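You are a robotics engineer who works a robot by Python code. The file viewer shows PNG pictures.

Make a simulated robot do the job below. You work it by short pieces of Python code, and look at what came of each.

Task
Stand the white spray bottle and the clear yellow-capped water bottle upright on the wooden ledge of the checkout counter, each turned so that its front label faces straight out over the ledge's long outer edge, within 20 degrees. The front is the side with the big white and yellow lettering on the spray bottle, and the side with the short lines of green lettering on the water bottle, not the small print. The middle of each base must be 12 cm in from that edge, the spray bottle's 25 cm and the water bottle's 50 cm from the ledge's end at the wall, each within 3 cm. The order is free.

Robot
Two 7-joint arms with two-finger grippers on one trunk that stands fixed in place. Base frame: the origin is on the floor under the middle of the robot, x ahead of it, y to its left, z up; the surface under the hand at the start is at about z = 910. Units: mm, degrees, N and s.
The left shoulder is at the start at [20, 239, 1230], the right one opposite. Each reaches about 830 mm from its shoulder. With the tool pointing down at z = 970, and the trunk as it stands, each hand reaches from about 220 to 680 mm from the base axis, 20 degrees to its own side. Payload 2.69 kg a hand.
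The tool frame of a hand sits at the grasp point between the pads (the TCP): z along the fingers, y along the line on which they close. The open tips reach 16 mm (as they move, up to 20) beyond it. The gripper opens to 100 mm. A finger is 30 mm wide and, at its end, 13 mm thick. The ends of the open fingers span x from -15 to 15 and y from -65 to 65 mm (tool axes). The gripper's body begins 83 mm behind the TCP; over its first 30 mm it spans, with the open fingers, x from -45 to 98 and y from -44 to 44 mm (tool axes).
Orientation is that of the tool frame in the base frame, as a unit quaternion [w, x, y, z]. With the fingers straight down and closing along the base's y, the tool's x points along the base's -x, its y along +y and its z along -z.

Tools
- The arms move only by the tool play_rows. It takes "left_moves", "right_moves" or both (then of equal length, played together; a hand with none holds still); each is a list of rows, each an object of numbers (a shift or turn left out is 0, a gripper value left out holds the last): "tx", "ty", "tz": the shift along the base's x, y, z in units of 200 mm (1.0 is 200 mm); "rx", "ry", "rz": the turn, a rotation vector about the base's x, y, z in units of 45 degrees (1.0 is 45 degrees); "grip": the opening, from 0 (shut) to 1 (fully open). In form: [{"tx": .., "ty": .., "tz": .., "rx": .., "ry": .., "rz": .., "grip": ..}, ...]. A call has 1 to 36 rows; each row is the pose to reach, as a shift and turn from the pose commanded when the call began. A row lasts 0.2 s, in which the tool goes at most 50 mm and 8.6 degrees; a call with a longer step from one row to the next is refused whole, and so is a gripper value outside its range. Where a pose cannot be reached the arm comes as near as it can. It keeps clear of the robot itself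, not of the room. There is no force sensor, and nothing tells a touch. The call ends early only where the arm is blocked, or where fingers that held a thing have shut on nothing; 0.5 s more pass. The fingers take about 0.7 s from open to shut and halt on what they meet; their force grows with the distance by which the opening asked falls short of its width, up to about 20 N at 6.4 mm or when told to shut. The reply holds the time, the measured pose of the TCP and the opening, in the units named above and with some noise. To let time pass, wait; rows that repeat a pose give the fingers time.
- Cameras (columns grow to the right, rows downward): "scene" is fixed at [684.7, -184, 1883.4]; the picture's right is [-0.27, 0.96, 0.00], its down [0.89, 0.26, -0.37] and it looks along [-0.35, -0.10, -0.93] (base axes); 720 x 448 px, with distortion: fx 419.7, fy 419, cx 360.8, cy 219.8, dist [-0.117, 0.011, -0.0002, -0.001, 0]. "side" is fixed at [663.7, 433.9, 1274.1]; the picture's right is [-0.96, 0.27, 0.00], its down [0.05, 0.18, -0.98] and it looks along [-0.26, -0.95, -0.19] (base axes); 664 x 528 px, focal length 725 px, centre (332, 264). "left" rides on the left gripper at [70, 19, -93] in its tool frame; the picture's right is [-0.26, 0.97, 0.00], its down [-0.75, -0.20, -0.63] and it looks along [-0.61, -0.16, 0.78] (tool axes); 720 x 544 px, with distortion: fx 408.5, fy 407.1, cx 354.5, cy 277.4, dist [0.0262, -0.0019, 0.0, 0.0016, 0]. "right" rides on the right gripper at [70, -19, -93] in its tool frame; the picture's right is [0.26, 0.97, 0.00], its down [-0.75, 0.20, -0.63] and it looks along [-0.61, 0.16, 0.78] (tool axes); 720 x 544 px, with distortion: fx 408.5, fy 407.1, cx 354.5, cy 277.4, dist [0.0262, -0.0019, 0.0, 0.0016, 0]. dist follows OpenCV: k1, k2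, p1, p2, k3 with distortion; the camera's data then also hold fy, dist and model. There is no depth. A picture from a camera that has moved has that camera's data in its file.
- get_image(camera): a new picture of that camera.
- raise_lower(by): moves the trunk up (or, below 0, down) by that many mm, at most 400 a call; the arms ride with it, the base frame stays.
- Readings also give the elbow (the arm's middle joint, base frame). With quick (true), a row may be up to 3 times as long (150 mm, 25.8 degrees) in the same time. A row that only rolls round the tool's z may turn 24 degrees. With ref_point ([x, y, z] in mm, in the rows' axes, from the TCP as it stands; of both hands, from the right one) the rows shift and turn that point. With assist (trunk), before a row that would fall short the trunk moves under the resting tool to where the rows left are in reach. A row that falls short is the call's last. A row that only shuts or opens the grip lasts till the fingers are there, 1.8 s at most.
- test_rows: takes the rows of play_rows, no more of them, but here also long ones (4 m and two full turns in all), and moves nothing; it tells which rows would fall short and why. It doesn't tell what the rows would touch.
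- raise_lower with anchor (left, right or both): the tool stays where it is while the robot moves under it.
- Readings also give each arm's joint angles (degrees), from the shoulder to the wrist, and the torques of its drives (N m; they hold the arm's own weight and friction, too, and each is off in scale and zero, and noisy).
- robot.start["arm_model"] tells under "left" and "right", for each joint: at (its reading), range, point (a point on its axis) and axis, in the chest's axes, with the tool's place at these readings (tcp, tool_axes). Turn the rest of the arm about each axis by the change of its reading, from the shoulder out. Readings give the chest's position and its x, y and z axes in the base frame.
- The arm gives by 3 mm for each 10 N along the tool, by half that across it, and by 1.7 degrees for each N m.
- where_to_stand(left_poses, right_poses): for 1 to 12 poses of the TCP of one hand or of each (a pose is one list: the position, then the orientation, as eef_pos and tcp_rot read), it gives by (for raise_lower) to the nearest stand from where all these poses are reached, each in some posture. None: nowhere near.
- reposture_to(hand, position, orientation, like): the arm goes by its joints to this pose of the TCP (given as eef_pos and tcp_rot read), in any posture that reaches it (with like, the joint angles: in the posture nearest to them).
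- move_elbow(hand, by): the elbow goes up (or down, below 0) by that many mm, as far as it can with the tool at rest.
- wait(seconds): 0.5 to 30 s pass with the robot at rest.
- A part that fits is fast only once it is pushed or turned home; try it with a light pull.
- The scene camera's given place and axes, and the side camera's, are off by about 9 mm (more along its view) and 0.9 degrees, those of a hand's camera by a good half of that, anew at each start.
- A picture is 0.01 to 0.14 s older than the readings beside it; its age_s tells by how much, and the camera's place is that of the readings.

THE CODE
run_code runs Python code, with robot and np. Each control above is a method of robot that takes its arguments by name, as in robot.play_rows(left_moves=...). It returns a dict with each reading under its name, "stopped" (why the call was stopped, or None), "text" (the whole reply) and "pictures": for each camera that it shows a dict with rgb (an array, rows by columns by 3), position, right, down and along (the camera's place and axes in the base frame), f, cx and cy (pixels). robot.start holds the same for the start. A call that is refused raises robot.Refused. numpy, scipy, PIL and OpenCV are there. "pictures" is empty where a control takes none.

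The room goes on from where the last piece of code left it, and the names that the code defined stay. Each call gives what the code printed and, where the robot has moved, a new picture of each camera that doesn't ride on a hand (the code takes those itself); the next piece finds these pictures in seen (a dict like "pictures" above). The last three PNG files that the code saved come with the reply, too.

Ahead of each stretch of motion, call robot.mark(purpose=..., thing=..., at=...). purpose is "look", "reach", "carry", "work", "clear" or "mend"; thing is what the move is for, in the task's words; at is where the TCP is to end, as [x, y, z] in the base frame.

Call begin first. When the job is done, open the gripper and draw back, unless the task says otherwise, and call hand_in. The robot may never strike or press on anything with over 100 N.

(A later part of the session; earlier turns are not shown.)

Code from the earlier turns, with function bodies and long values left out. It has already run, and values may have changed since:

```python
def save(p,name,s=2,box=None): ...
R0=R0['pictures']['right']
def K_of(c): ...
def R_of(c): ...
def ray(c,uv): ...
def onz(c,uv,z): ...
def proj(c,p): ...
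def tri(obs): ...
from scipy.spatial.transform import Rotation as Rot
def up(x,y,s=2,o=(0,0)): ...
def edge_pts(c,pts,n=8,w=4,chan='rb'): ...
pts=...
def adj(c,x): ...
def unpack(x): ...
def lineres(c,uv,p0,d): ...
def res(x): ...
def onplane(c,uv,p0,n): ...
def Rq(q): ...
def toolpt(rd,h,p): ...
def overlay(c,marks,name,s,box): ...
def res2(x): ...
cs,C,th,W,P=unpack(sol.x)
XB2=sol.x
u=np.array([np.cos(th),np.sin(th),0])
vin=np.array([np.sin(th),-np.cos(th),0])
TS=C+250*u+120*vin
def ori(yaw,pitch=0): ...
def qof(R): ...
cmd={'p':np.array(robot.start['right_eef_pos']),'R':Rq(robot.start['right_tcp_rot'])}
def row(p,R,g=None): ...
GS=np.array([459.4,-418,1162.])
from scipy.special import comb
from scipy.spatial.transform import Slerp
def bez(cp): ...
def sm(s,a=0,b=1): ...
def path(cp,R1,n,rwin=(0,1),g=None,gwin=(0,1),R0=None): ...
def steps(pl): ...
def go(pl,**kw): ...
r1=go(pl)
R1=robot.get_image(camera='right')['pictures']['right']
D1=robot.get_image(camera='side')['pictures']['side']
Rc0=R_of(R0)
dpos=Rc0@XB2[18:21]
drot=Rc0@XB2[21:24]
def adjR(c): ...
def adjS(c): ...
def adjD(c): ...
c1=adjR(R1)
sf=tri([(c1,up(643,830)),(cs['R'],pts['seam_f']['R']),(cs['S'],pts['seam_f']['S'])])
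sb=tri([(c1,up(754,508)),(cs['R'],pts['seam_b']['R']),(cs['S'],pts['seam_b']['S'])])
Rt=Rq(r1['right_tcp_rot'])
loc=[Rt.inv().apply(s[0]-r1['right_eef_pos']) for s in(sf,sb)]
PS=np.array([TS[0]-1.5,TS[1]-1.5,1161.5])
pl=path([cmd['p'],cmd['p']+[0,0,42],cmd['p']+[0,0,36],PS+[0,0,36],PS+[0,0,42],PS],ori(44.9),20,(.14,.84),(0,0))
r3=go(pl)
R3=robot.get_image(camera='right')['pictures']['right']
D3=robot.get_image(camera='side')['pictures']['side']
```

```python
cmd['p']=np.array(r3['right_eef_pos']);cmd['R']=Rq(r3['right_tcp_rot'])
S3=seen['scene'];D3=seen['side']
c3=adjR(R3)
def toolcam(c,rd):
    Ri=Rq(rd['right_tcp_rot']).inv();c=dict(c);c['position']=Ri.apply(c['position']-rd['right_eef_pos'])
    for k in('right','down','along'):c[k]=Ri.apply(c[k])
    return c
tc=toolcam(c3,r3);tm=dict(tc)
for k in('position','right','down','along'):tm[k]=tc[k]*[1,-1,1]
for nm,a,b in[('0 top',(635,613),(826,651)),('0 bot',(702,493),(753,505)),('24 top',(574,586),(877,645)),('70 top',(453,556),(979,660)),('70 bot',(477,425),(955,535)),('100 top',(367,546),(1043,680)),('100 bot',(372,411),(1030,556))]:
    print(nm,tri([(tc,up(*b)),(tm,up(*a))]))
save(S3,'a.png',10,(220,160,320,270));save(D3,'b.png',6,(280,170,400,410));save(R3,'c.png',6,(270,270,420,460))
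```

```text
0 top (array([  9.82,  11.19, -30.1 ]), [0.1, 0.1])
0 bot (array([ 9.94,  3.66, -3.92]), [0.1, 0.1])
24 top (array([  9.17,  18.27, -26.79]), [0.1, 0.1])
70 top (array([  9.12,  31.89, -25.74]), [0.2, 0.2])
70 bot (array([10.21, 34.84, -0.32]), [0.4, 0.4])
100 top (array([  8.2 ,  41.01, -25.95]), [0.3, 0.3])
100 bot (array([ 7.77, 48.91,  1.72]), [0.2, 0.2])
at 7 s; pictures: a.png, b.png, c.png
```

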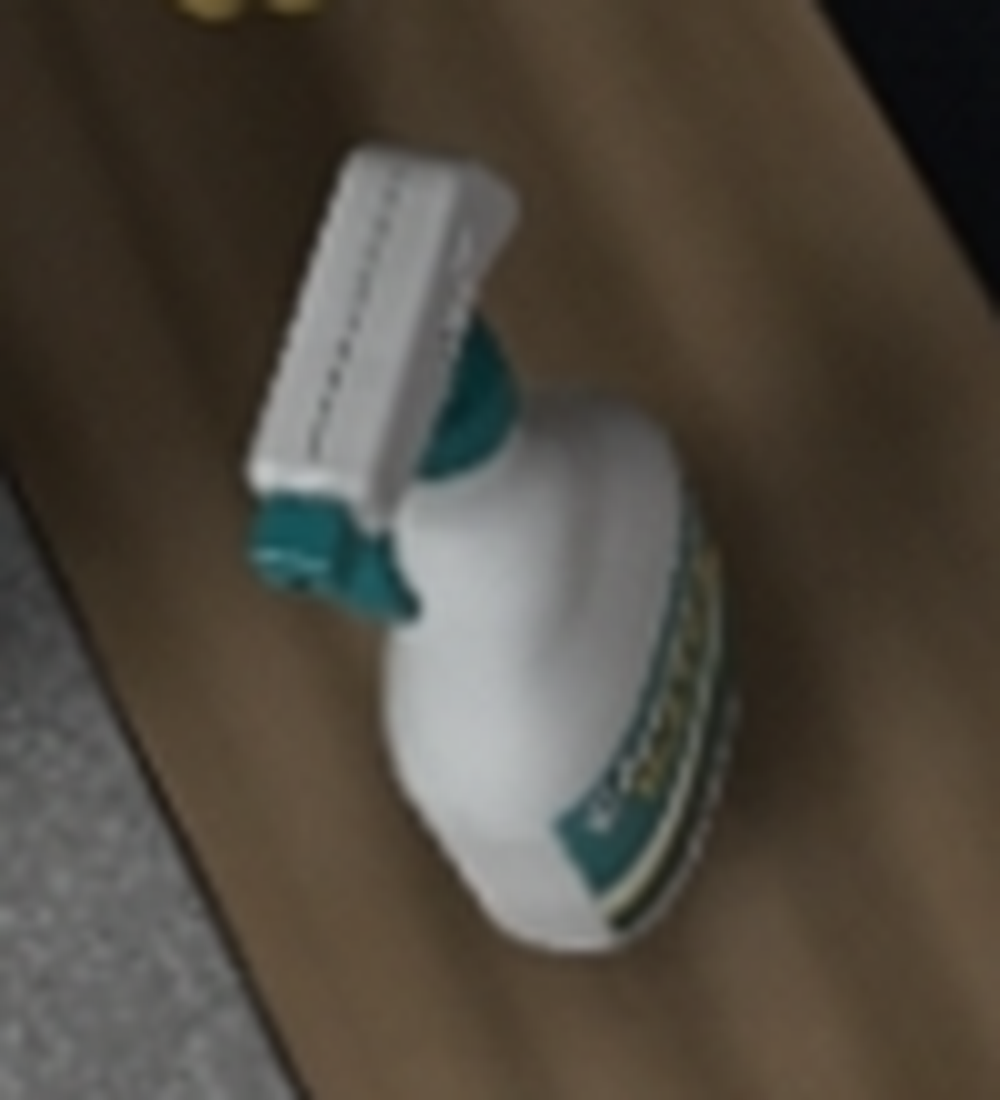

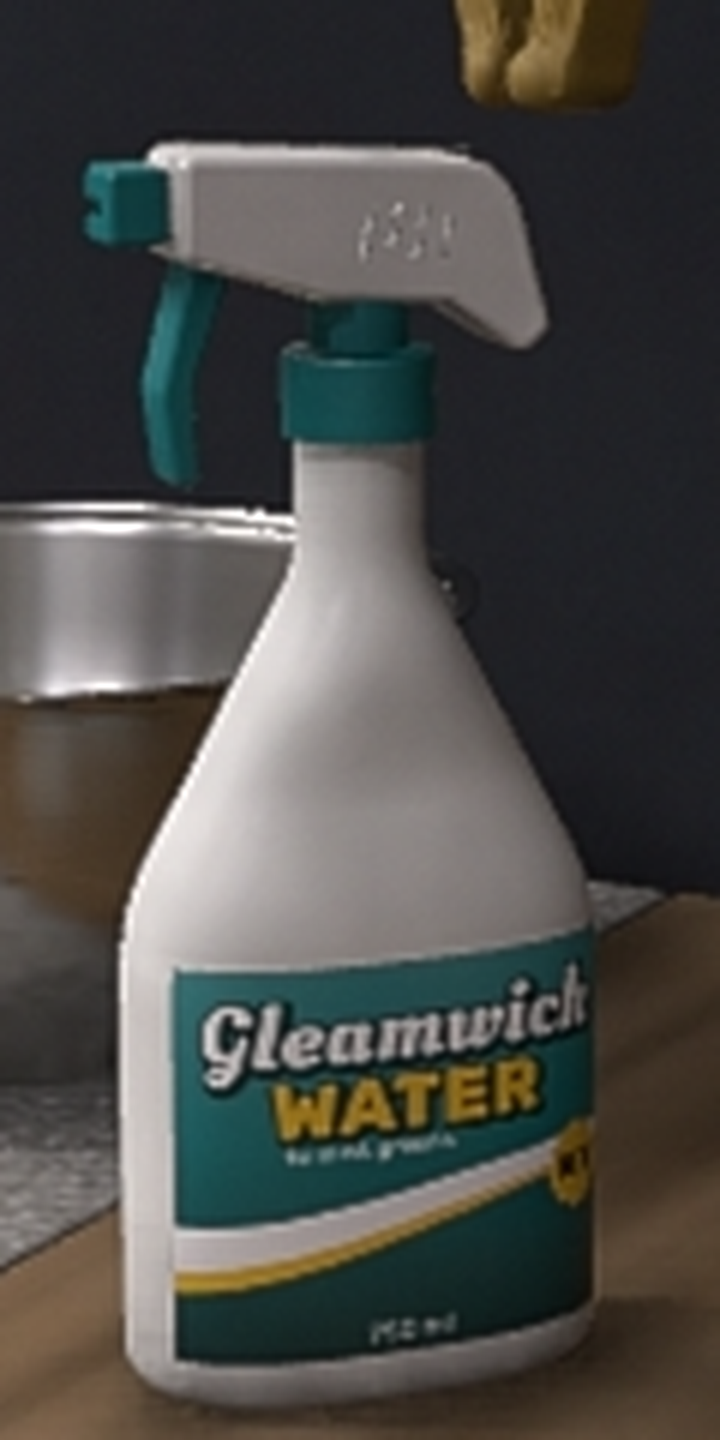

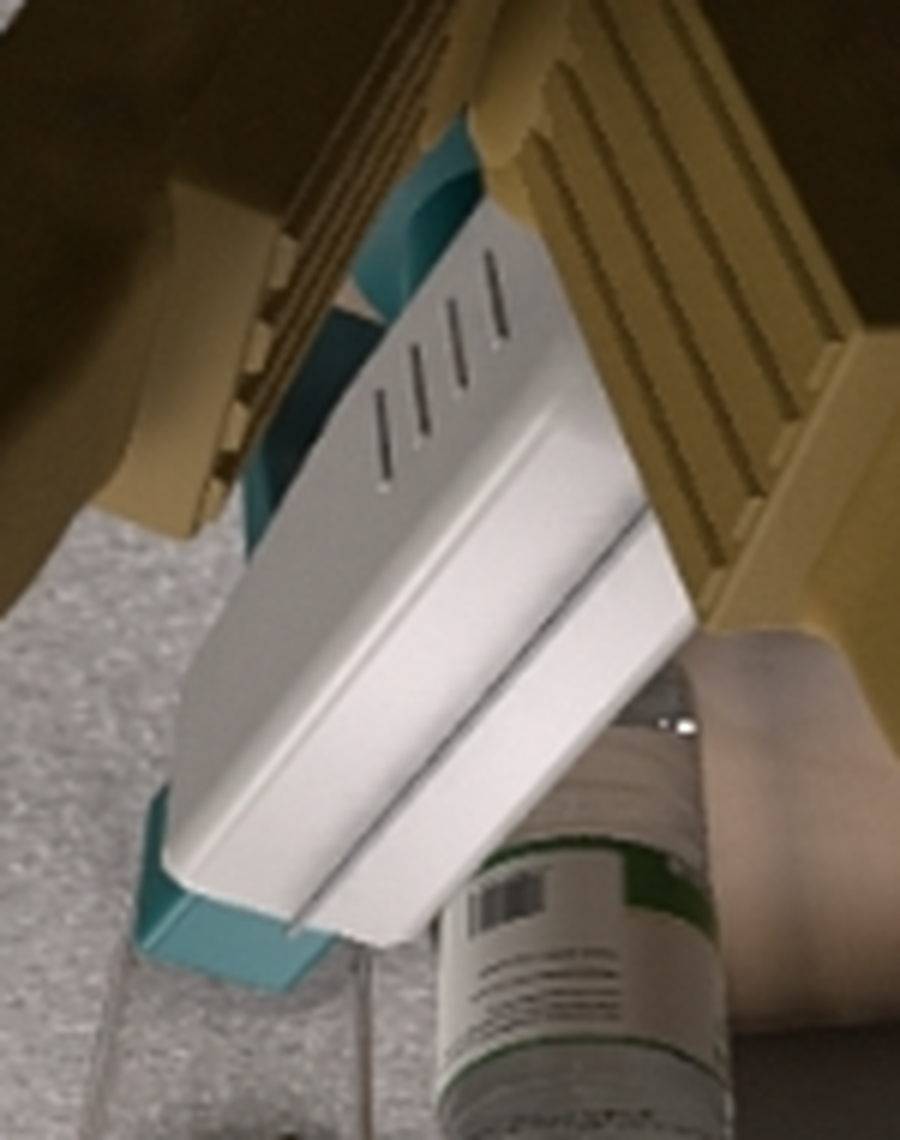

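```python
cS=adjS(S3);cD=adjD(D3)
sf=tri([(c3,up(286,936,6,(270,270))),(cS,up(311,470,10,(220,160)))]);print(sf)
f=onz(c3,up(286,936,6,(270,270)),1182.2);b=onz(c3,up(645,508,6,(270,270)),1179.3);b2=onz(cS,up(398,178,10,(220,160)),1178.8);f2=onz(cS,up(311,470,10,(220,160)),1182.2)
print(f,b,f2,b2)
h1=np.degrees(np.arctan2(*(f-b)[1::-1]));h2=np.degrees(np.arctan2(*(f2-b2)[1::-1]));print(h1,h2)
hd=np.array([np.cos(np.radians(h1)),np.sin(np.radians(h1)),0]);hn=np.array([-hd[1],hd[0],0])
ax=f-40.7*hd;print('axis',ax,onplane(cD,up(358,390,6,(280,170)),f,hn))
nD=cD['position']-ax;nD[2]=0;nD/=np.linalg.norm(nD)
for nm,xy in dict(colTL=(280,348),colTR=(436,348),colBL=(282,435),colBR=(436,434),neckL=(295,470),neckR=(423,470),nbL=(296,560),nbR=(426,560)).items():
    print(nm,onplane(cD,up(*xy,6,(280,170)),ax,nD))
for xy in [(680,478),(897,468),(690,546),(910,538),(580,436),(800,420)]:
    print('hinge',onplane(cs['D'],up(*xy,5,(310,0)),np.array([431+15,0,0]),np.array([1.,0,0]))-[431,-23.8,1211])
print(tri([(tc,up(1100,1038)),(tm,up(305,942))]))
```

```text
(array([ 447.59, -448.16, 1182.61]), [0.9, 0.9])
[ 448.84 -448.46 1182.2 ] [ 392.1  -454.45 1179.3 ] [ 446.99 -447.55 1182.2 ] [ 385.78 -454.43 1178.8 ]
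6.028363179219226 6.418398111710335
axis [ 408.36 -452.74 1182.2 ] [ 405.75 -453.01 1126.66]
colTL [ 421.93 -456.64 1135.89]
colTR [ 390.08 -447.47 1135.79]
colBL [ 421.62 -456.56 1117.16]
colBR [ 390.06 -447.47 1117.28]
neckL [ 418.99 -455.8  1109.57]
neckR [ 392.72 -448.23 1109.49]
nbL [ 418.88 -455.77 1089.97]
nbR [ 392.09 -448.05 1089.89]
hinge [ 15.   -25.54  76.18]
hinge [15.   38.07 75.34]
hinge [ 15.   -21.64  66.88]
hinge [15.   42.08 66.89]
hinge [ 15.   -61.37  83.38]
hinge [15.   11.12 82.3 ]
(array([  6.32,  32.32, -67.3 ]), [0.1, 0.1])
at 7 s; pictures: none, as the robot has not moved
```

```python
GS2=np.array([407.3,-452.7,1112.])
pl=path([cmd['p'],[352,-478,1222],[400,-452.7,1232],GS2+[0,0,95],GS2+[0,0,55],GS2],ori(6.2),11,(0,.5),(0,.7),(-.1,.3))
print(steps(pl));[print(a[0],a[2]) for a in pl]
robot.mark(purpose='mend',thing='white spray bottle',at=GS2.tolist())
r4=go(pl)
R4=robot.get_image(camera='right')['pictures']['right'];save(R4,'a.png',2)
D4=robot.get_image(camera='side')['pictures']['side'];save(D4,'b.png',7,(280,150,410,300))
```

```text
(np.float64(23.427512467802394), np.float64(3.8276948560305235))
[ 349.67 -494.58 1199.47] 0.3261527986476334
[ 353.25 -488.31 1206.38] 0.5527916040570999
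[ 362.19 -479.11 1213.67] 0.6906813486100675
[ 375.41 -469.18 1217.01] 0.7
[ 388.93 -461.   1212.92] 0.7
[ 399.06 -455.87 1200.22] 0.7
[ 404.61 -453.53 1180.43] 0.7
[ 406.74 -452.82 1157.11] 0.7
[ 407.24 -452.71 1134.82] 0.7
[ 407.3  -452.7  1118.32] 0.7
[ 407.3 -452.7 1112. ] 0.7
None
t: 9.5
left_eef_pos: [429.6, -23.3, 1209.2]
left_tcp_rot: [-0.001, 0.0, 1.0, 0.002]
left_width: 99.9
left_joint angles: [150.6, -7.9, 41.1, 82.7, -15.1, -69.9, 45.1]
left_joint torques: [11.6, 6.8, 1.14, -4.77, -0.01, 0.07, -0.04]
left_elbow: [195.4, 172.6, 1494.6]
right_eef_pos: [406.6, -450.3, 1111.7]
right_tcp_rot: [-0.001, -0.055, 0.998, 0.001]
right_width: 69.5
right_joint angles: [154.7, 12.9, -28.0, 103.4, 2.5, -47.8, -38.7]
right_joint torques: [10.65, -6.84, -0.38, -4.97, -0.03, 0.08, 0.07]
right_elbow: [173.8, -325.7, 1501.2]
right joints allow a turn about the tool's z of: [250.0, -180.0]
trunk travel left (down, up): [-457.0, 233.0]
chest position: [21.6, -0.7, 1228.8]
chest axes: [[0.9999, 0.0, -0.0172], [0.0, 1.0, 0.0], [0.0172, 0.0, 0.9999]]
at 9 s; pictures: scene, side, a.png, b.png
```

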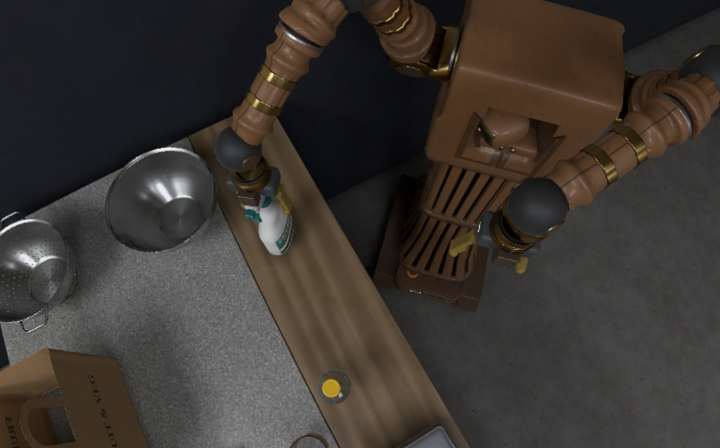

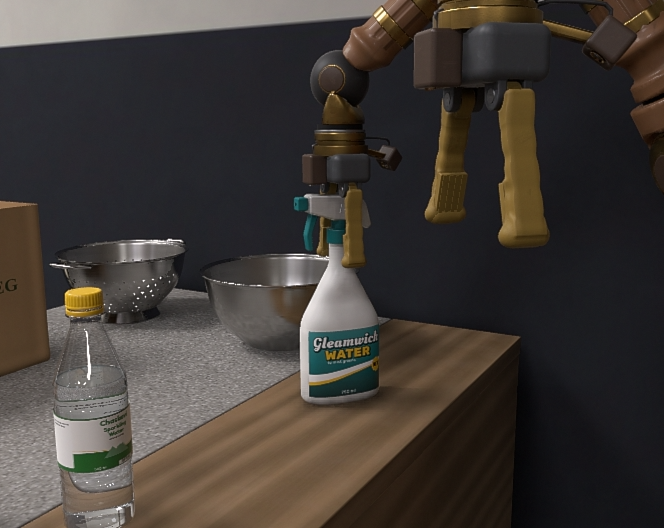

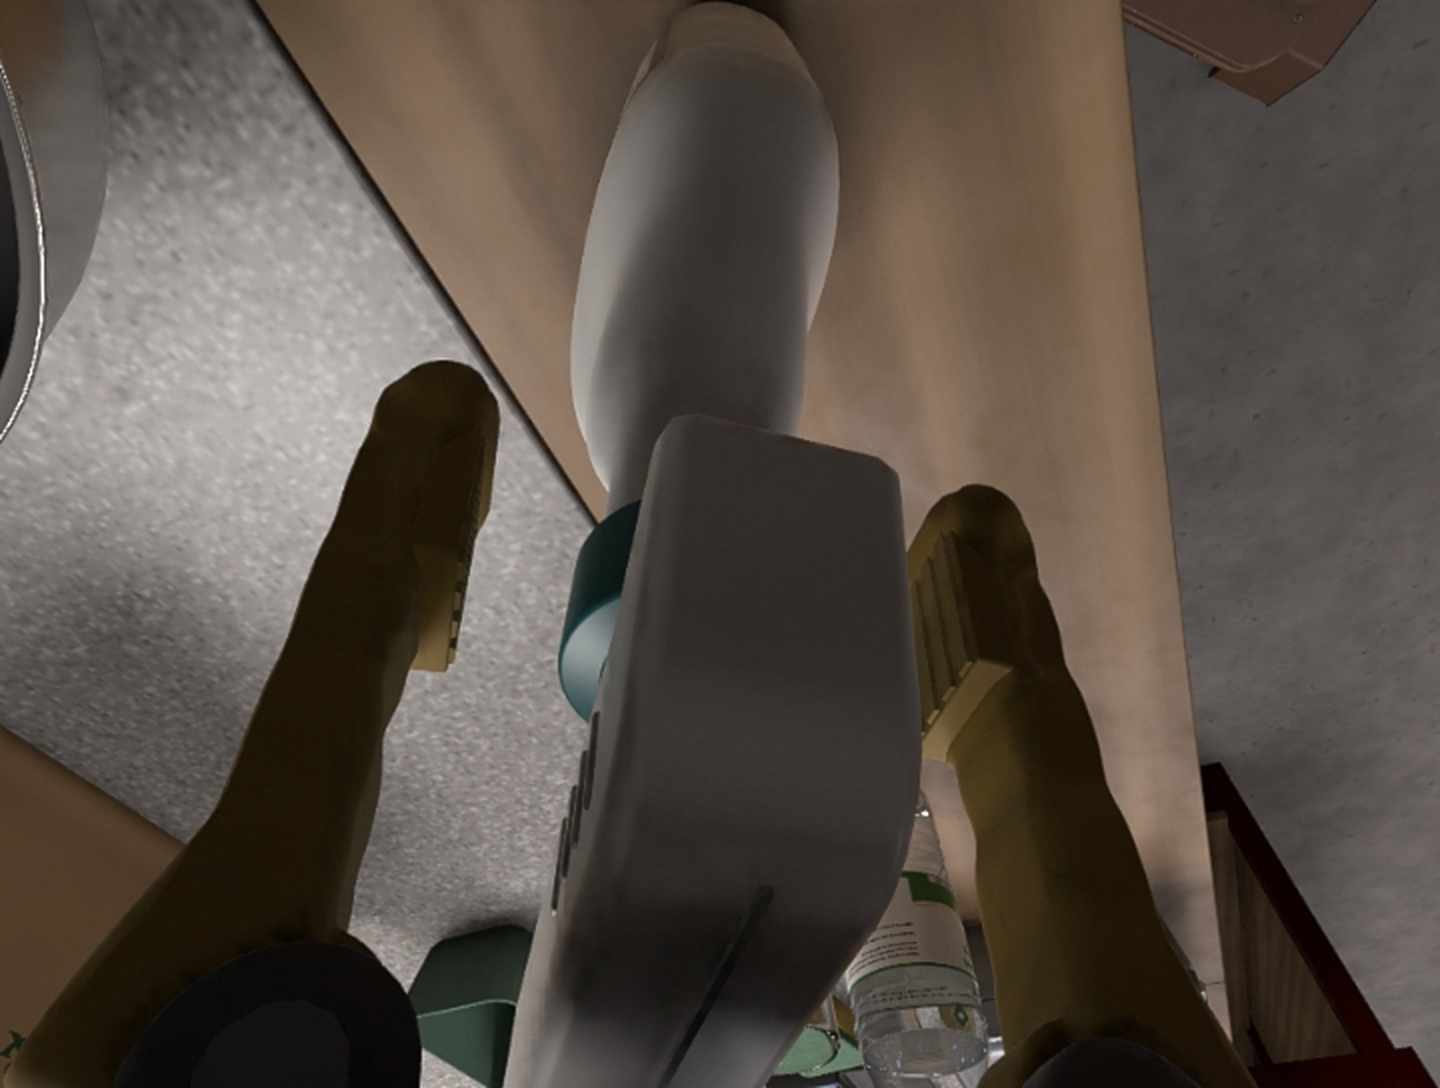

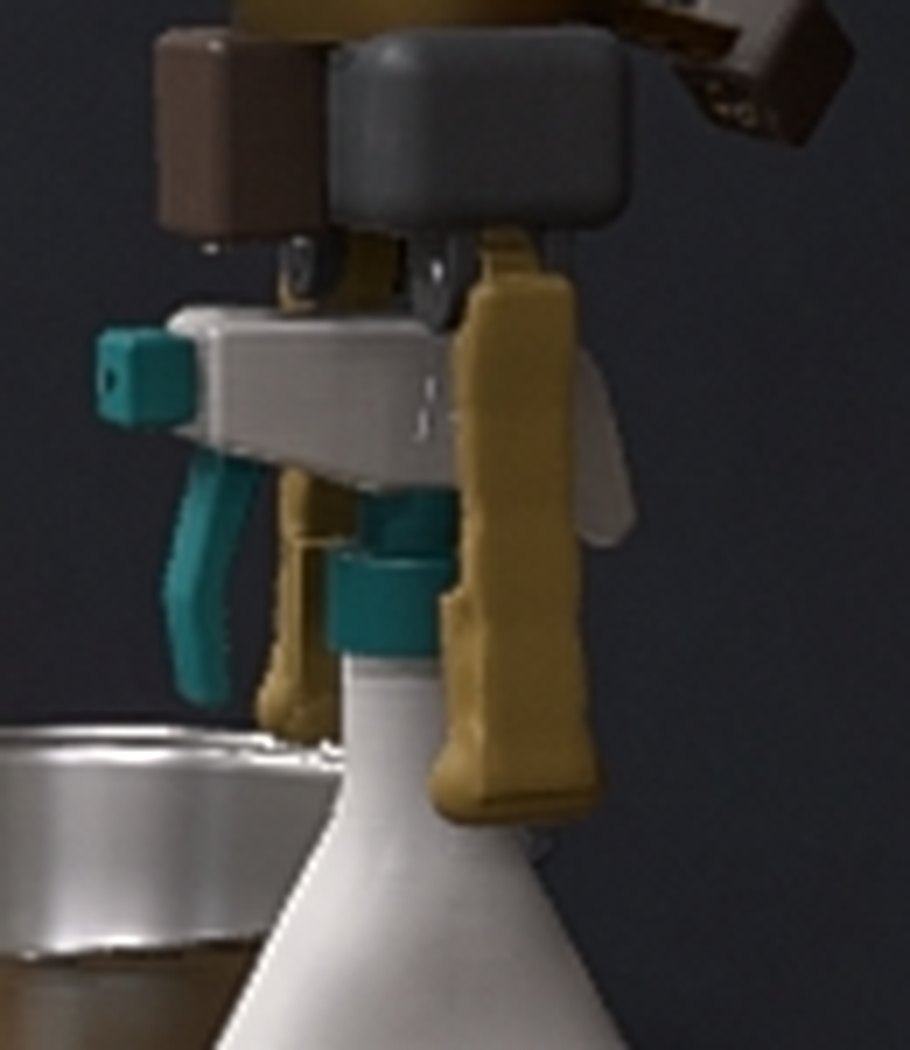

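```python
r5=go([(cmd['p'],cmd['R'],0)])
R5=robot.get_image(camera='right')['pictures']['right']
PS=np.array([TS[0]-.5,TS[1]-1.5,1112.])
if 25<r5['right_width']<36:
    robot.mark(purpose='carry',thing='white spray bottle',at=PS.tolist())
    r6=go(path([cmd['p'],cmd['p']+[0,0,14]],cmd['R'],3,g=(0,0)))
    R6=robot.get_image(camera='right')['pictures']['right']
    save(np.hstack([R5['rgb'][:,150:600],R6['rgb'][:,150:600]]),'a.png',2)
    D6=robot.get_image(camera='side')['pictures']['side'];save(np.hstack([D4['rgb'][150:420,280:410],D6['rgb'][150:420,280:410]]),'b.png',5)
```

```text
None
t: 11.2
left_eef_pos: [429.8, -23.6, 1209.1]
left_tcp_rot: [-0.001, 0.0, 1.0, 0.002]
left_width: 99.9
left_joint angles: [150.6, -7.9, 41.1, 82.7, -15.1, -69.9, 45.1]
left_joint torques: [11.38, 7.03, 1.65, -5.04, -0.01, 0.09, -0.04]
left_elbow: [195.4, 172.6, 1494.6]
right_eef_pos: [406.7, -450.7, 1111.5]
right_tcp_rot: [-0.002, -0.055, 0.998, 0.0]
right_width: 29.7
right_joint angles: [154.7, 12.8, -28.0, 103.4, 2.5, -47.8, -38.6]
right_joint torques: [11.4, -7.62, -0.21, -5.7, 0.1, -0.22, 0.08]
right_elbow: [176.9, -324.1, 1501.1]
right joints allow a turn about the tool's z of: [250.0, -180.0]
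trunk travel left (down, up): [-457.0, 233.0]
chest position: [21.8, -1.0, 1228.7]
chest axes: [[0.9998, 0.0, -0.0175], [0.0, 1.0, 0.0003], [0.0175, -0.0003, 0.9998]]
None
t: 12.4
left_eef_pos: [429.9, -23.8, 1209.1]
left_tcp_rot: [-0.001, 0.0, 1.0, 0.002]
left_width: 99.9
left_joint angles: [150.7, -7.9, 41.1, 82.7, -15.1, -69.9, 45.1]
left_joint torques: [11.56, 6.91, 1.46, -4.51, -0.06, 0.06, 0.02]
left_elbow: [195.4, 172.6, 1494.6]
right_eef_pos: [406.3, -451.7, 1126.6]
right_tcp_rot: [-0.002, -0.056, 0.998, 0.002]
right_width: 29.7
right_joint angles: [156.0, 12.3, -28.2, 102.4, 2.3, -50.3, -38.4]
right_joint torques: [14.05, -9.12, -0.49, -7.7, -0.01, -0.07, 0.11]
right_elbow: [169.8, -319.0, 1502.1]
right joints allow a turn about the tool's z of: [250.0, -180.0]
trunk travel left (down, up): [-457.0, 233.0]
chest position: [21.9, -1.2, 1228.7]
chest axes: [[0.9998, 0.0, -0.0175], [0.0, 1.0, 0.0005], [0.0175, -0.0005, 0.9998]]
at 12 s; pictures: scene, side, a.png, b.png
```

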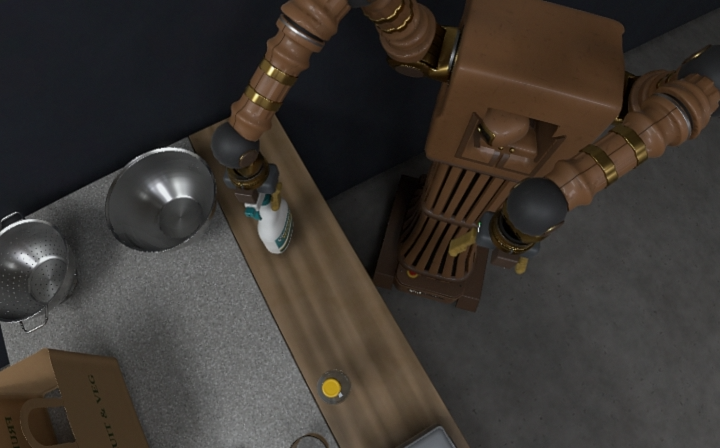

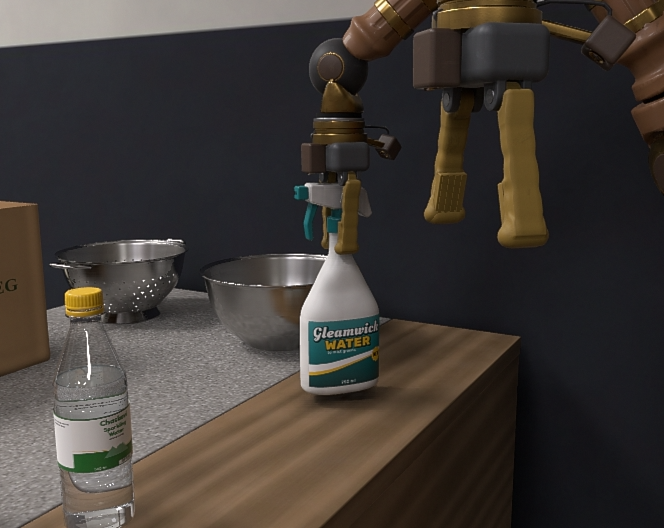

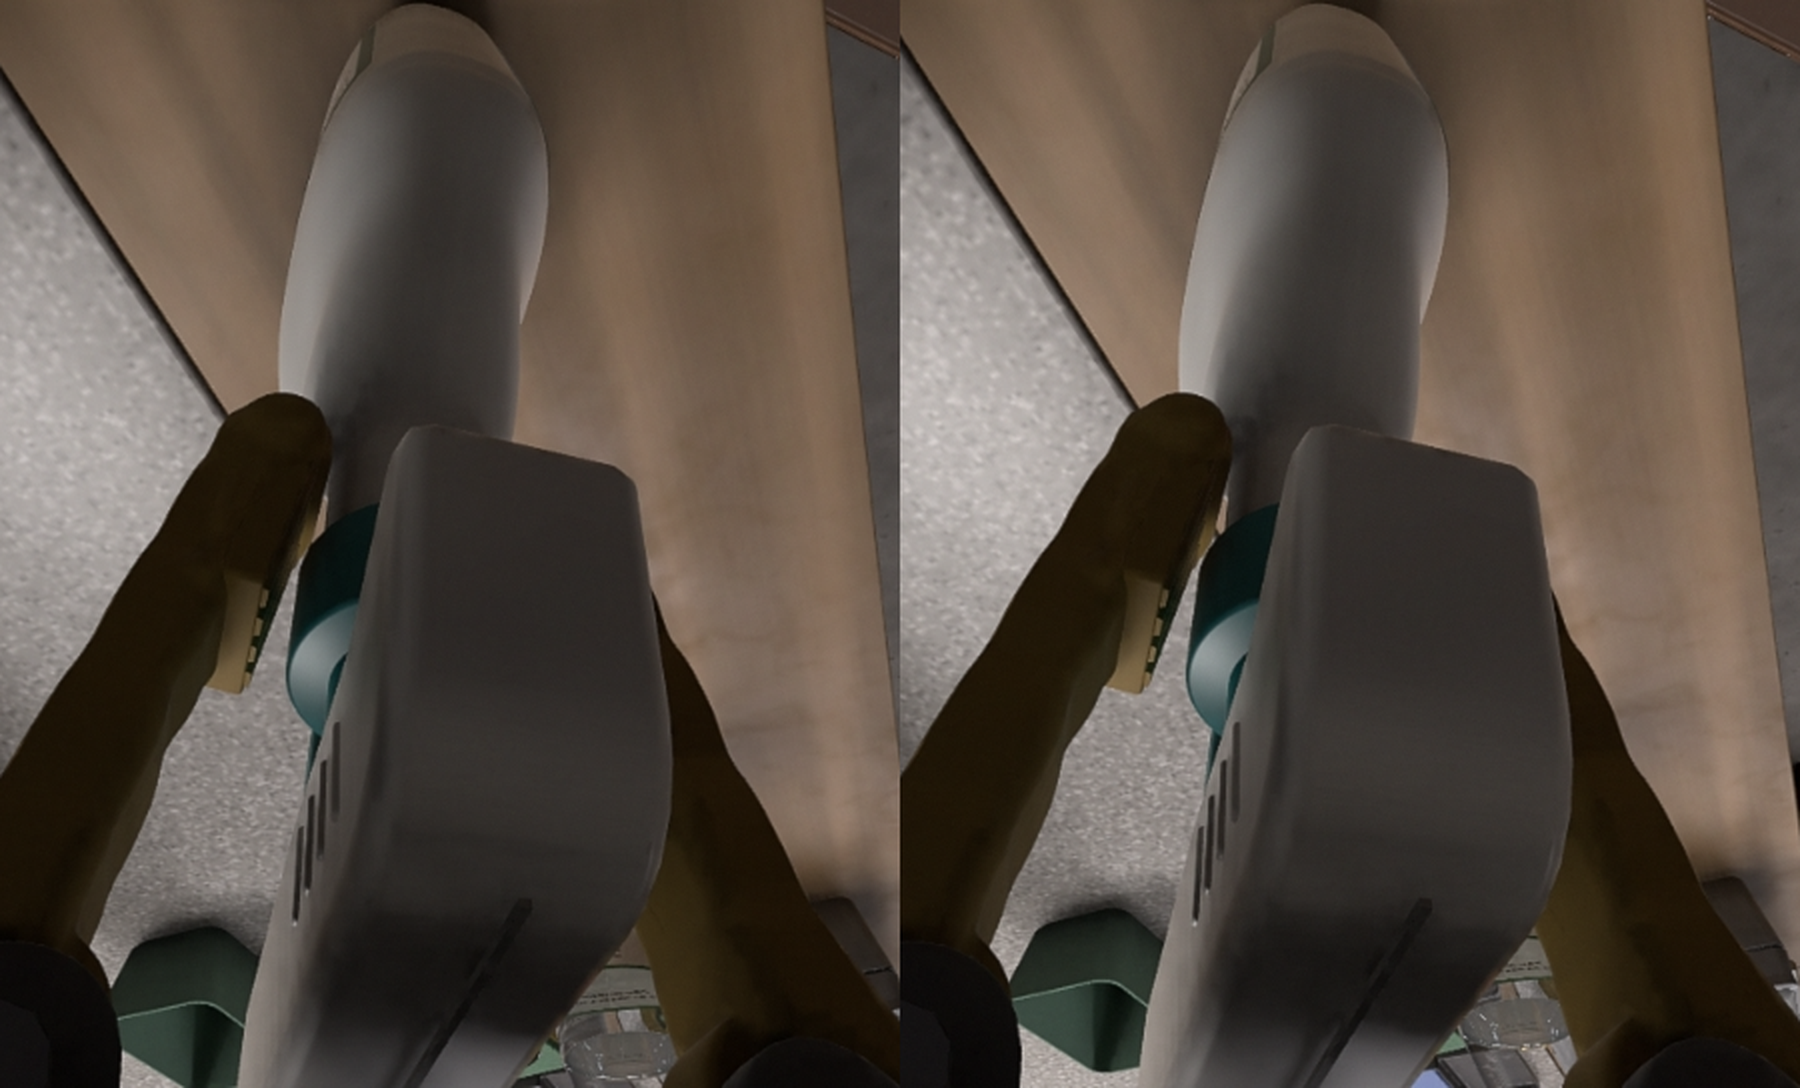

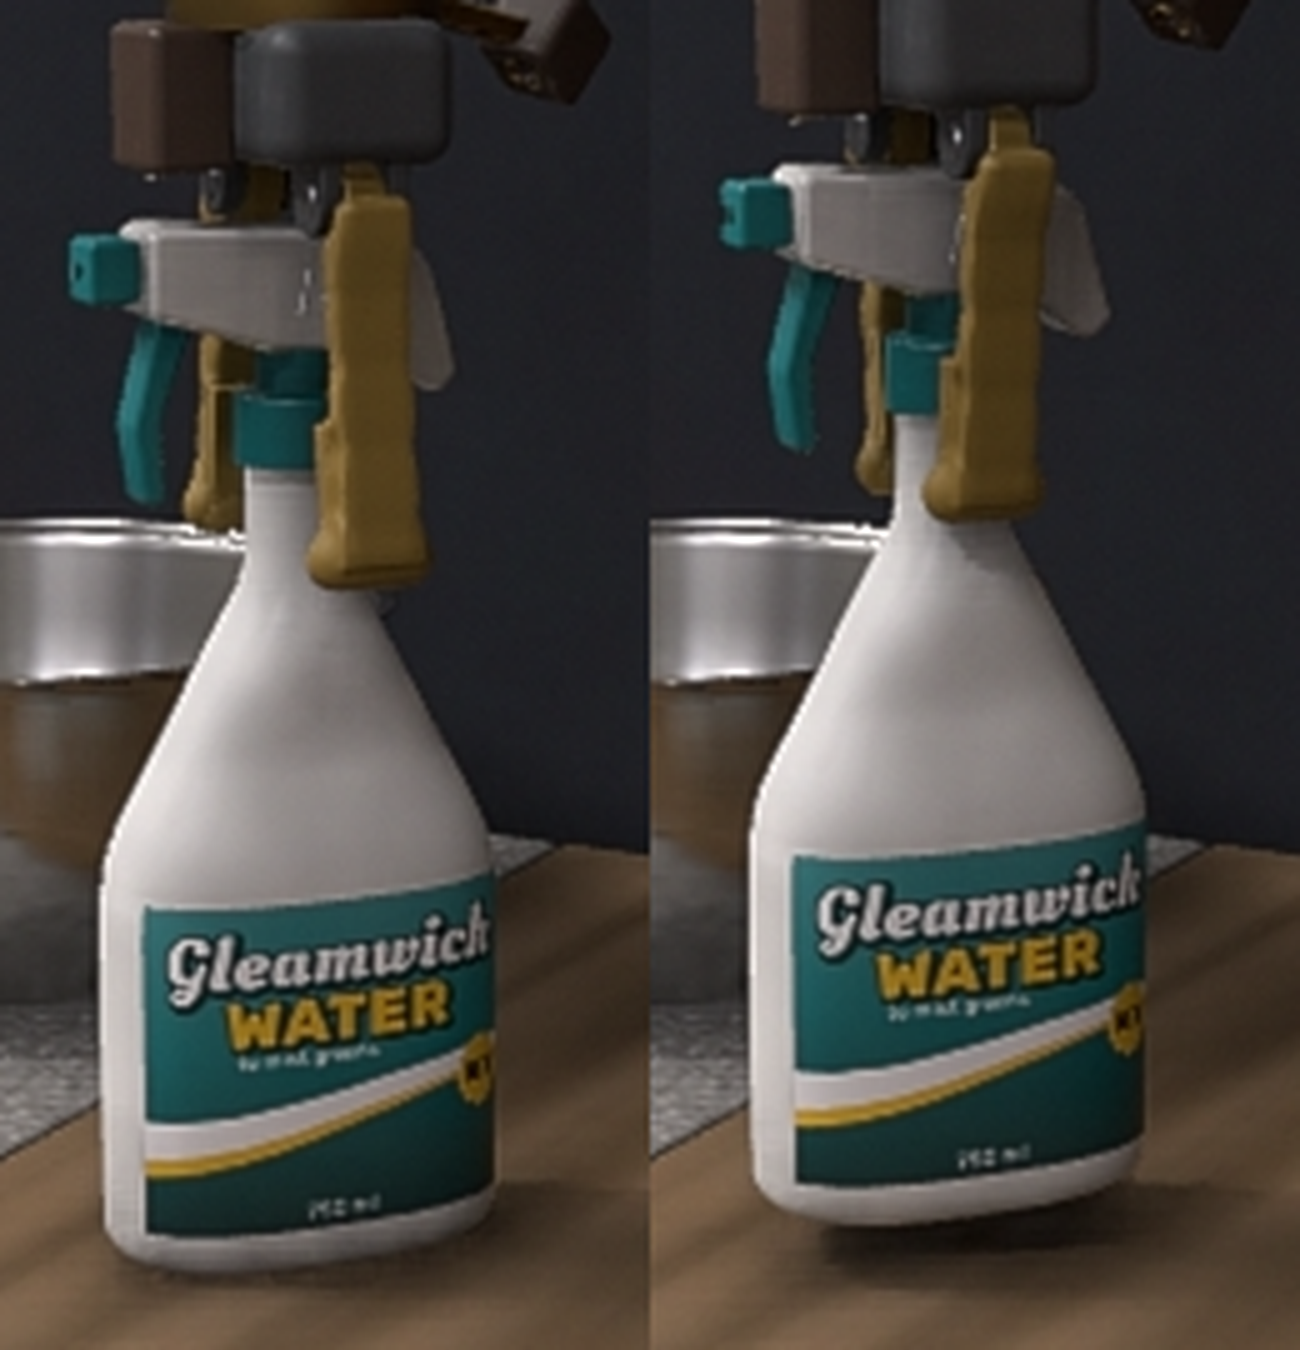

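```python
PS=np.array([TS[0]-.5,TS[1]-1.5,1110.5])
pl=path([cmd['p'],(cmd['p']+PS)/2+[0,0,9],PS+[0,0,17],PS+[0,0,17],PS],ori(44.9),17,(0,.75),(0,0))
print(steps(pl))
robot.mark(purpose='carry',thing='white spray bottle',at=PS.tolist())
r7=go(pl)
R7=robot.get_image(camera='right')['pictures']['right'];save(R7,'a.png',2)
D7=robot.get_image(camera='side')['pictures']['side'];save(D7,'b.png',5,(320,140,480,410))
```

```text
(np.float64(18.229426651827673), np.float64(4.541854942669106))
None
t: 16.2
left_eef_pos: [429.9, -23.8, 1209.0]
left_tcp_rot: [-0.001, 0.0, 1.0, 0.002]
left_width: 99.9
left_joint angles: [150.6, -8.0, 41.1, 82.8, -15.1, -69.7, 45.1]
left_joint torques: [11.54, 7.44, 1.34, -4.79, 0.02, 0.0, -0.03]
left_elbow: [194.4, 175.2, 1494.6]
right_eef_pos: [296.4, -537.3, 1111.6]
right_tcp_rot: [0.0, -0.381, 0.924, 0.002]
right_width: 29.7
right_joint angles: [166.1, 20.5, -45.2, 110.5, -4.5, -44.8, -90.3]
right_joint torques: [8.67, -12.13, -0.1, -5.97, -0.16, 0.11, 0.03]
right_elbow: [109.7, -372.4, 1509.0]
right joints allow a turn about the tool's z of: [320.0, -90.0]
trunk travel left (down, up): [-457.0, 233.0]
chest position: [21.6, -0.5, 1229.7]
chest axes: [[0.9998, 0.0, -0.0175], [0.0, 1.0, 0.0005], [0.0175, -0.0005, 0.9998]]
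at 16 s; pictures: scene, side, a.png, b.png
```

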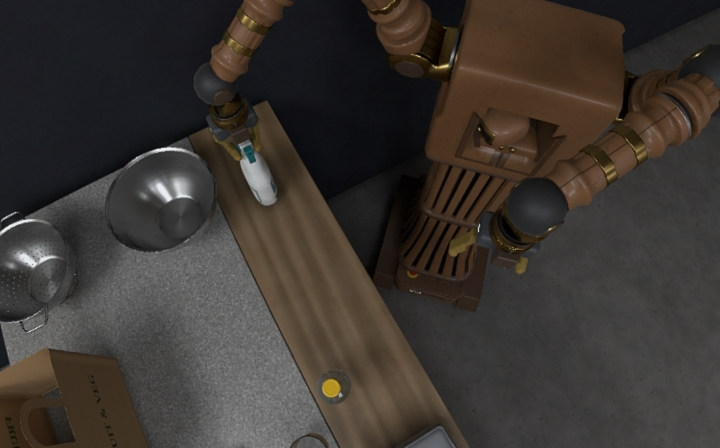

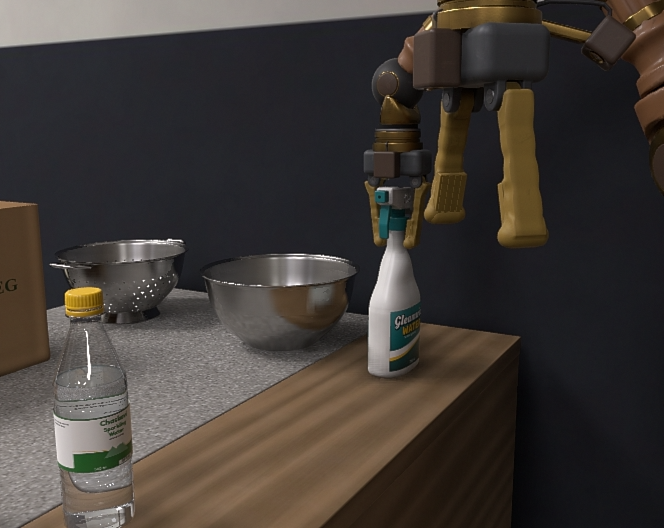

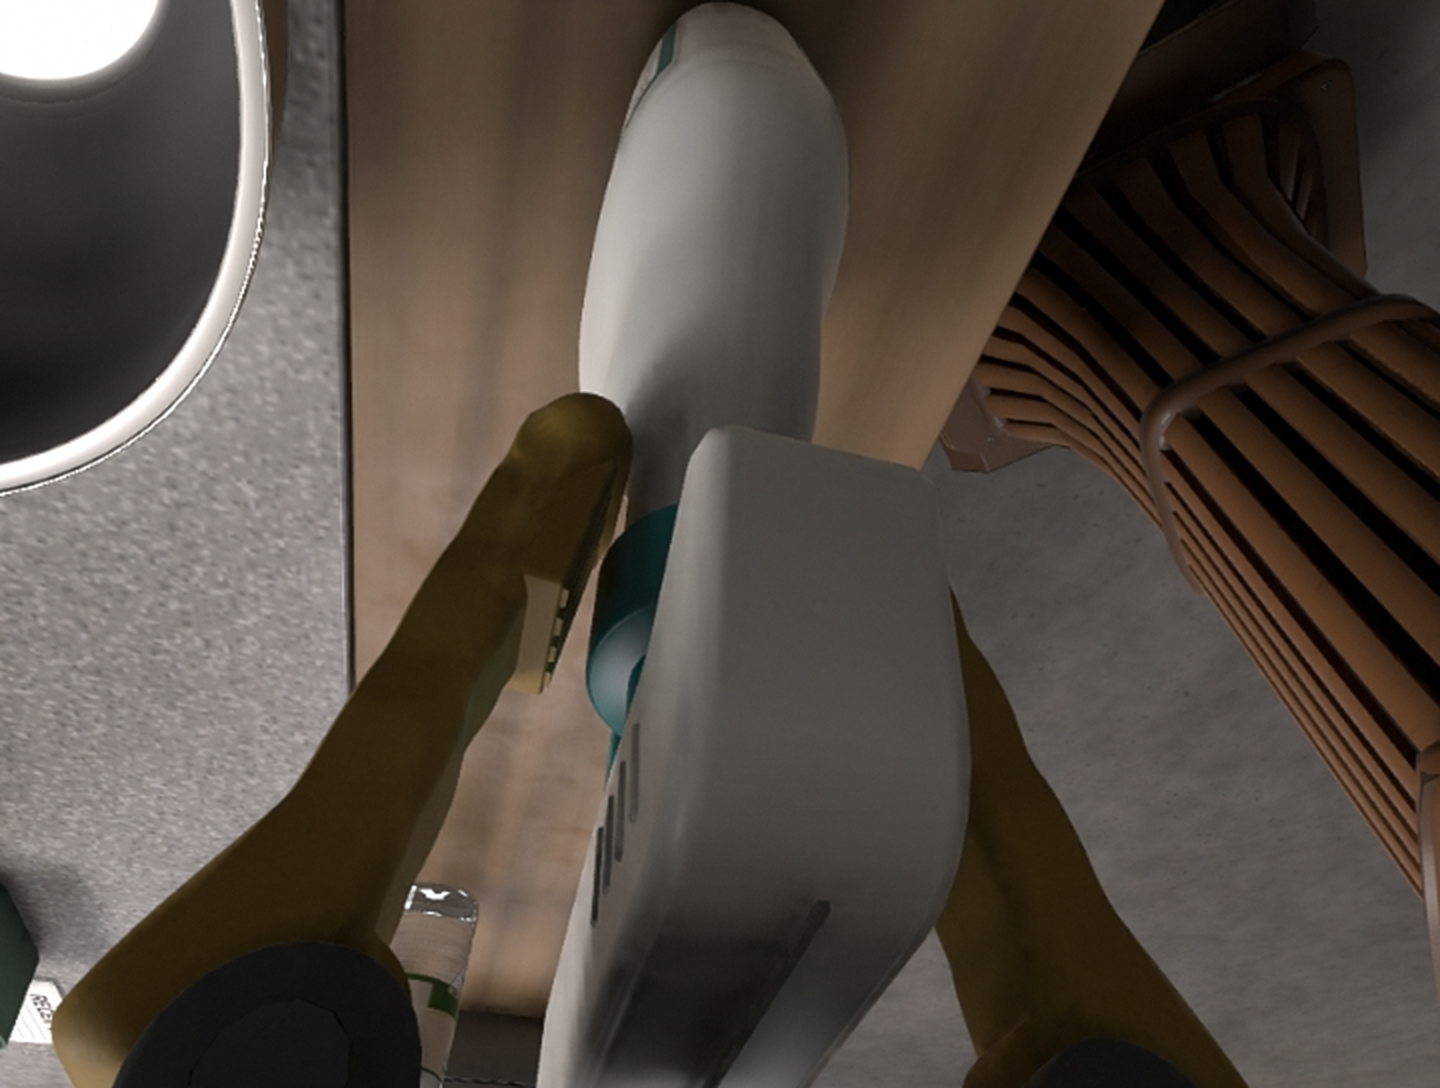

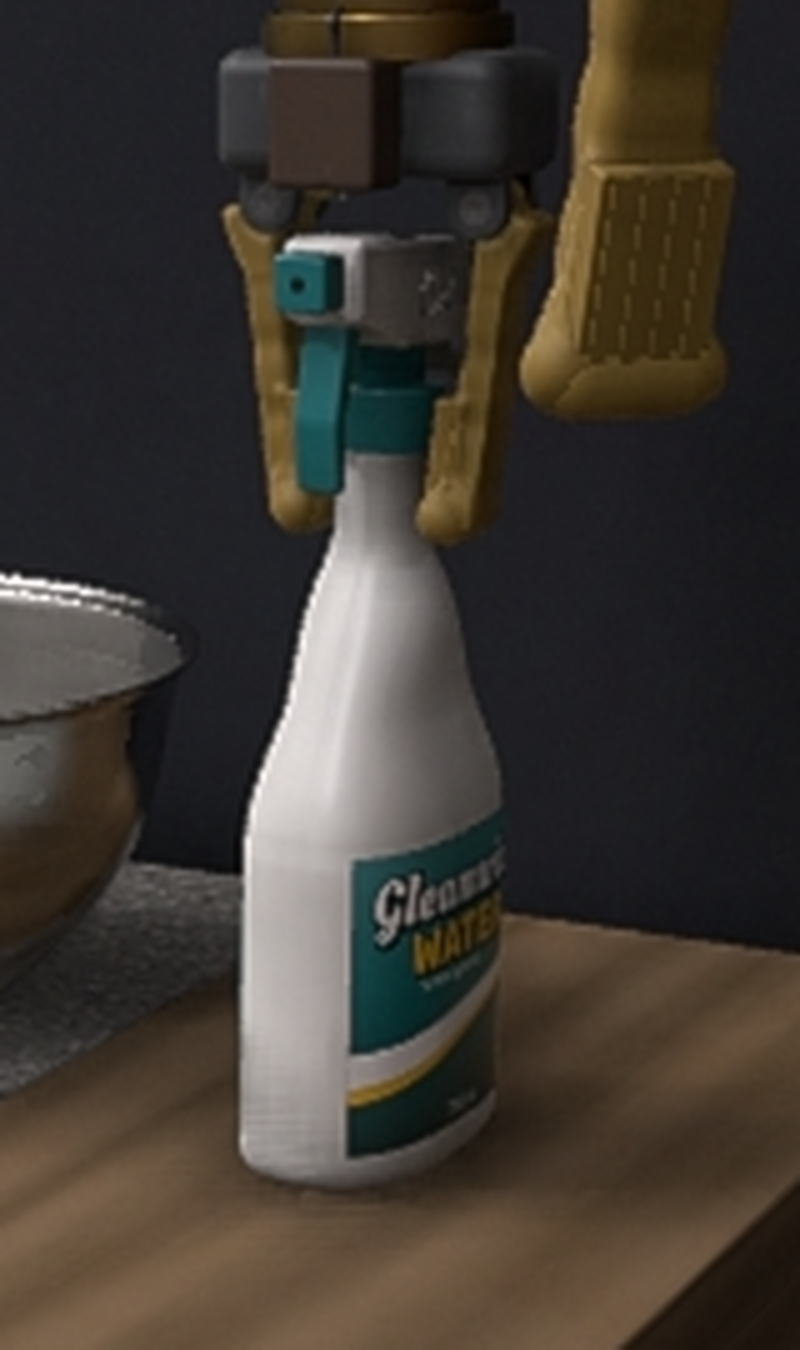

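```python
PIT=50
Rw=ori(0,PIT);aw=Rw.apply([0,0,1])
AXW=np.array([705.2,-223.8,1006.]);GW=AXW+8*aw
# coarse hand model and obstacles
def box(x,y,z,n=5): return np.array([[a,b,c] for a in np.linspace(*x,n) for b in np.linspace(*y,n) for c in np.linspace(*z,n)])
def hand(g):
    f=np.array([[x,s*(25+(g*50-25)*(z+75)/85+t),z] for x in(-15,0,15) for s in(-1,1) for t in(0,13) for z in np.linspace(-75,19,12)])
    return np.vstack([f,box((-45,30),(-44,44),(-240,-83),8),box((55,110),(-45,0),(-125,-83))])
def sd_cyl(p,c,r,z0,z1):
    dr=np.linalg.norm(p[:,:2]-c[:2],axis=1)-r;dz=np.maximum(z0-p[:,2],p[:,2]-z1)
    return (np.hypot(np.maximum(dr,0),np.maximum(dz,0))+np.minimum(np.maximum(dr,dz),0)).min()
def sd_spray(p):
    q=np.c_[(p-PS)@u,(p-PS)@vin,p[:,2]];o=[]
    for c,h in(([10,0,1158],[50,12,24]),([0,0,980],[55,31,70]),([0,0,1090],[25,17,46]),([40,0,1130],[6,7,22])):
        d=np.abs(q-c)-h;o.append((np.linalg.norm(np.maximum(d,0),axis=1)+np.minimum(d.max(1),0)).min())
    return min(o)
def sd_water(p,c): return min(sd_cyl(p,c,33,910,1048),sd_cyl(p,c,27,1048,1070),sd_cyl(p,c,21,1070,1090),sd_cyl(p,c,16,1090,1127))
UP=PS+[0,0,92]
plA=[(cmd['p'],cmd['R'],.7)]+[(PS+[0,0,z],cmd['R'],.7) for z in(5,19,40,66,92)]
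PRE=GW-95*aw
B=bez([UP,UP+[0,0,75],UP+[110,150,50],PRE-120*aw,PRE-55*aw,PRE]);sl=Slerp([0,1],Rot.concatenate([cmd['R'],Rw]))
n=19;plB=[]
for i in range(1,n+1):
    t=i/n;s=1.15*t+.7*t*t-.85*t**3
    plB.append((B(s),sl(float(sm(t,.08,.9))),.7+.3*sm(t,.1,.6)))
pl=plA+plB;print(steps(pl))
for p,R,g in pl:
    H=p+R.apply(hand(g));print(p,round(sd_spray(H)),round(sd_water(H,AXW)))
print(robot.test_rows(right_moves=[row(*a) for a in pl+[(GW,Rw,1)]])['text'])
```

```text
(np.float64(53.067237701532086), np.float64(6.362970588232857))
[ 296.84 -538.12 1110.5 ] 12 456
[ 296.84 -538.12 1115.5 ] 14 456
[ 296.84 -538.12 1129.5 ] 16 459
[ 296.84 -538.12 1150.5 ] 18 463
[ 296.84 -538.12 1176.5 ] 21 470
[ 296.84 -538.12 1202.5 ] 24 478
[ 300.92 -532.63 1222.03] 31 478
[ 313.09 -516.5  1234.52] 39 462
[ 332.73 -491.06 1239.44] 42 433
[ 358.58 -458.49 1236.96] 45 394
[ 388.94 -421.54 1227.92] 76 348
[ 421.86 -383.14 1213.66] 97 298
[ 455.41 -346.09 1195.83] 90 248
[ 487.82 -312.68 1176.15] 106 203
[ 517.74 -284.52 1156.2 ] 133 163
[ 544.23 -262.4  1137.27] 158 131
[ 566.86 -246.32 1120.22] 184 105
[ 585.62 -235.62 1105.53] 206 85
[ 600.79 -229.22 1093.3 ] 224 69
[ 612.84 -225.88 1083.4 ] 234 58
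[ 622.23 -224.42 1075.6 ] 237 51
[ 629.34 -223.92 1069.65] 240 45
[ 634.41 -223.81 1065.4 ] 242 41
[ 637.5  -223.8  1062.81] 243 38
[ 638.55 -223.8  1061.92] 243 37
every row is in reach
at 16 s; pictures: scene, side
```

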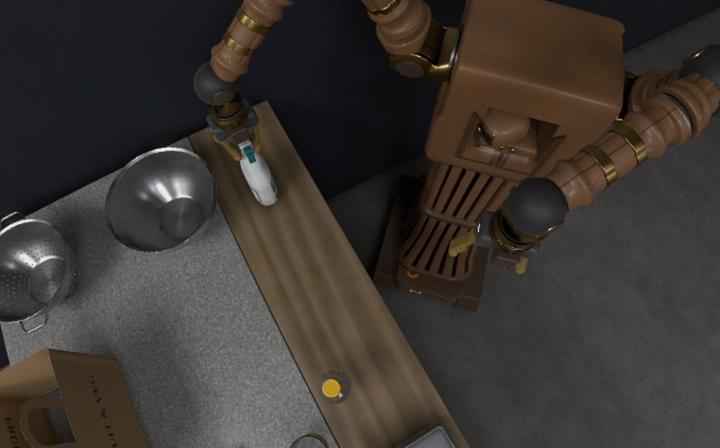

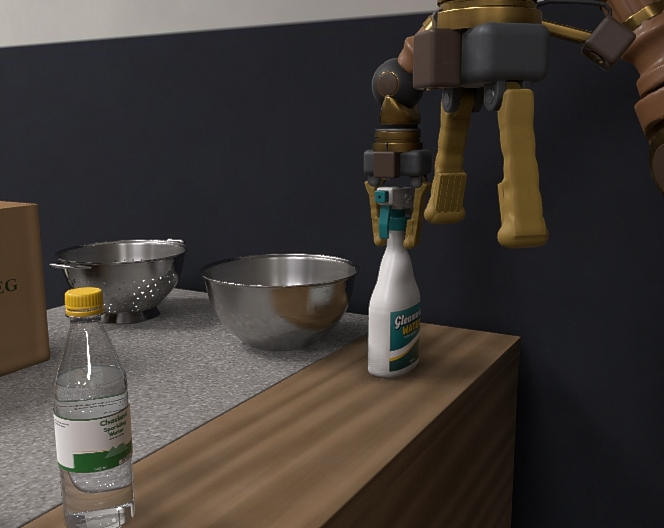

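```python
robot.mark(purpose='clear',thing='white spray bottle',at=UP.tolist())
r8=go([(cmd['p'],cmd['R'],.7)]+[(PS+[0,0,z],cmd['R'],.7) for z in(8,30,62,92)])
if r8['stopped'] is None:
    B=bez([UP,UP+[0,0,45],UP+[110,150,45],PRE-120*aw,PRE-55*aw,PRE])
    ss=np.linspace(0,1,400);pp=np.array([B(s) for s in ss]);al=np.r_[0,np.cumsum(np.linalg.norm(np.diff(pp,axis=0),axis=1))]
    n=17;plB=[]
    for i in range(1,n+1):
        t=i/n;s=np.interp((.45*t+2.1*t*t-1.55*t**3)*al[-1],al,ss)
        plB.append((B(s),sl(float(sm(t,.08,.95))),.7+.3*sm(t,.1,.6)))
    cl=min(sd_spray(p+R.apply(hand(g))) for p,R,g in plB);print(steps(plB),cl)
    if cl>20:
        robot.mark(purpose='reach',thing='clear yellow-capped water bottle',at=GW.tolist())
        r9=go(plB)
        R9=robot.get_image(camera='right')['pictures']['right'];save(R9,'a.png',2)
```

```text
None
t: 19.0
left_eef_pos: [429.6, -23.3, 1209.1]
left_tcp_rot: [-0.001, 0.0, 1.0, 0.002]
left_width: 99.9
left_joint angles: [150.6, -7.9, 41.1, 82.8, -15.1, -69.8, 45.1]
left_joint torques: [11.84, 6.7, 1.32, -4.52, -0.02, 0.07, 0.05]
left_elbow: [194.8, 174.9, 1492.6]
right_eef_pos: [295.9, -536.8, 1202.1]
right_tcp_rot: [0.001, -0.381, 0.924, 0.001]
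right_width: 69.8
right_joint angles: [163.7, 7.5, -54.1, 103.4, 11.2, -61.0, -104.2]
right_joint torques: [6.84, -8.21, -1.57, -6.12, -0.07, 0.11, 0.04]
right_elbow: [127.4, -304.6, 1529.3]
right joints allow a turn about the tool's z of: [320.0, -80.0]
trunk travel left (down, up): [-457.0, 233.0]
chest position: [21.6, -0.0, 1229.8]
chest axes: [[0.9999, 0.0, -0.0172], [0.0, 1.0, 0.0001], [0.0172, -0.0001, 0.9999]]
(np.float64(43.08448342789804), np.float64(6.6978431911914456)) 27.37729571154558
None
t: 23.8
left_eef_pos: [429.6, -23.4, 1209.1]
left_tcp_rot: [-0.001, 0.0, 1.0, 0.002]
left_width: 99.9
left_joint angles: [150.6, -8.0, 41.1, 82.8, -15.1, -69.8, 45.1]
left_joint torques: [11.64, 7.05, 1.64, -4.97, -0.04, 0.03, -0.04]
left_elbow: [194.8, 175.6, 1496.6]
right_eef_pos: [637.9, -222.8, 1059.8]
right_tcp_rot: [0.421, -0.001, 0.907, 0.001]
right_width: 98.0
right_joint angles: [127.9, 23.4, 26.5, 100.6, 44.0, 30.9, -68.1]
right_joint torques: [15.19, -2.15, 4.4, -4.25, -0.46, 0.26, 0.04]
right_elbow: [273.2, -351.7, 1394.0]
right joints allow a turn about the tool's z of: [320.0, -200.0]
trunk travel left (down, up): [-457.0, 233.0]
chest position: [21.8, -0.0, 1230.2]
chest axes: [[0.9998, 0.0001, -0.0174], [-0.0001, 1.0, 0.0001], [0.0174, -0.0001, 0.9998]]
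at 24 s; pictures: scene, side, a.png
```

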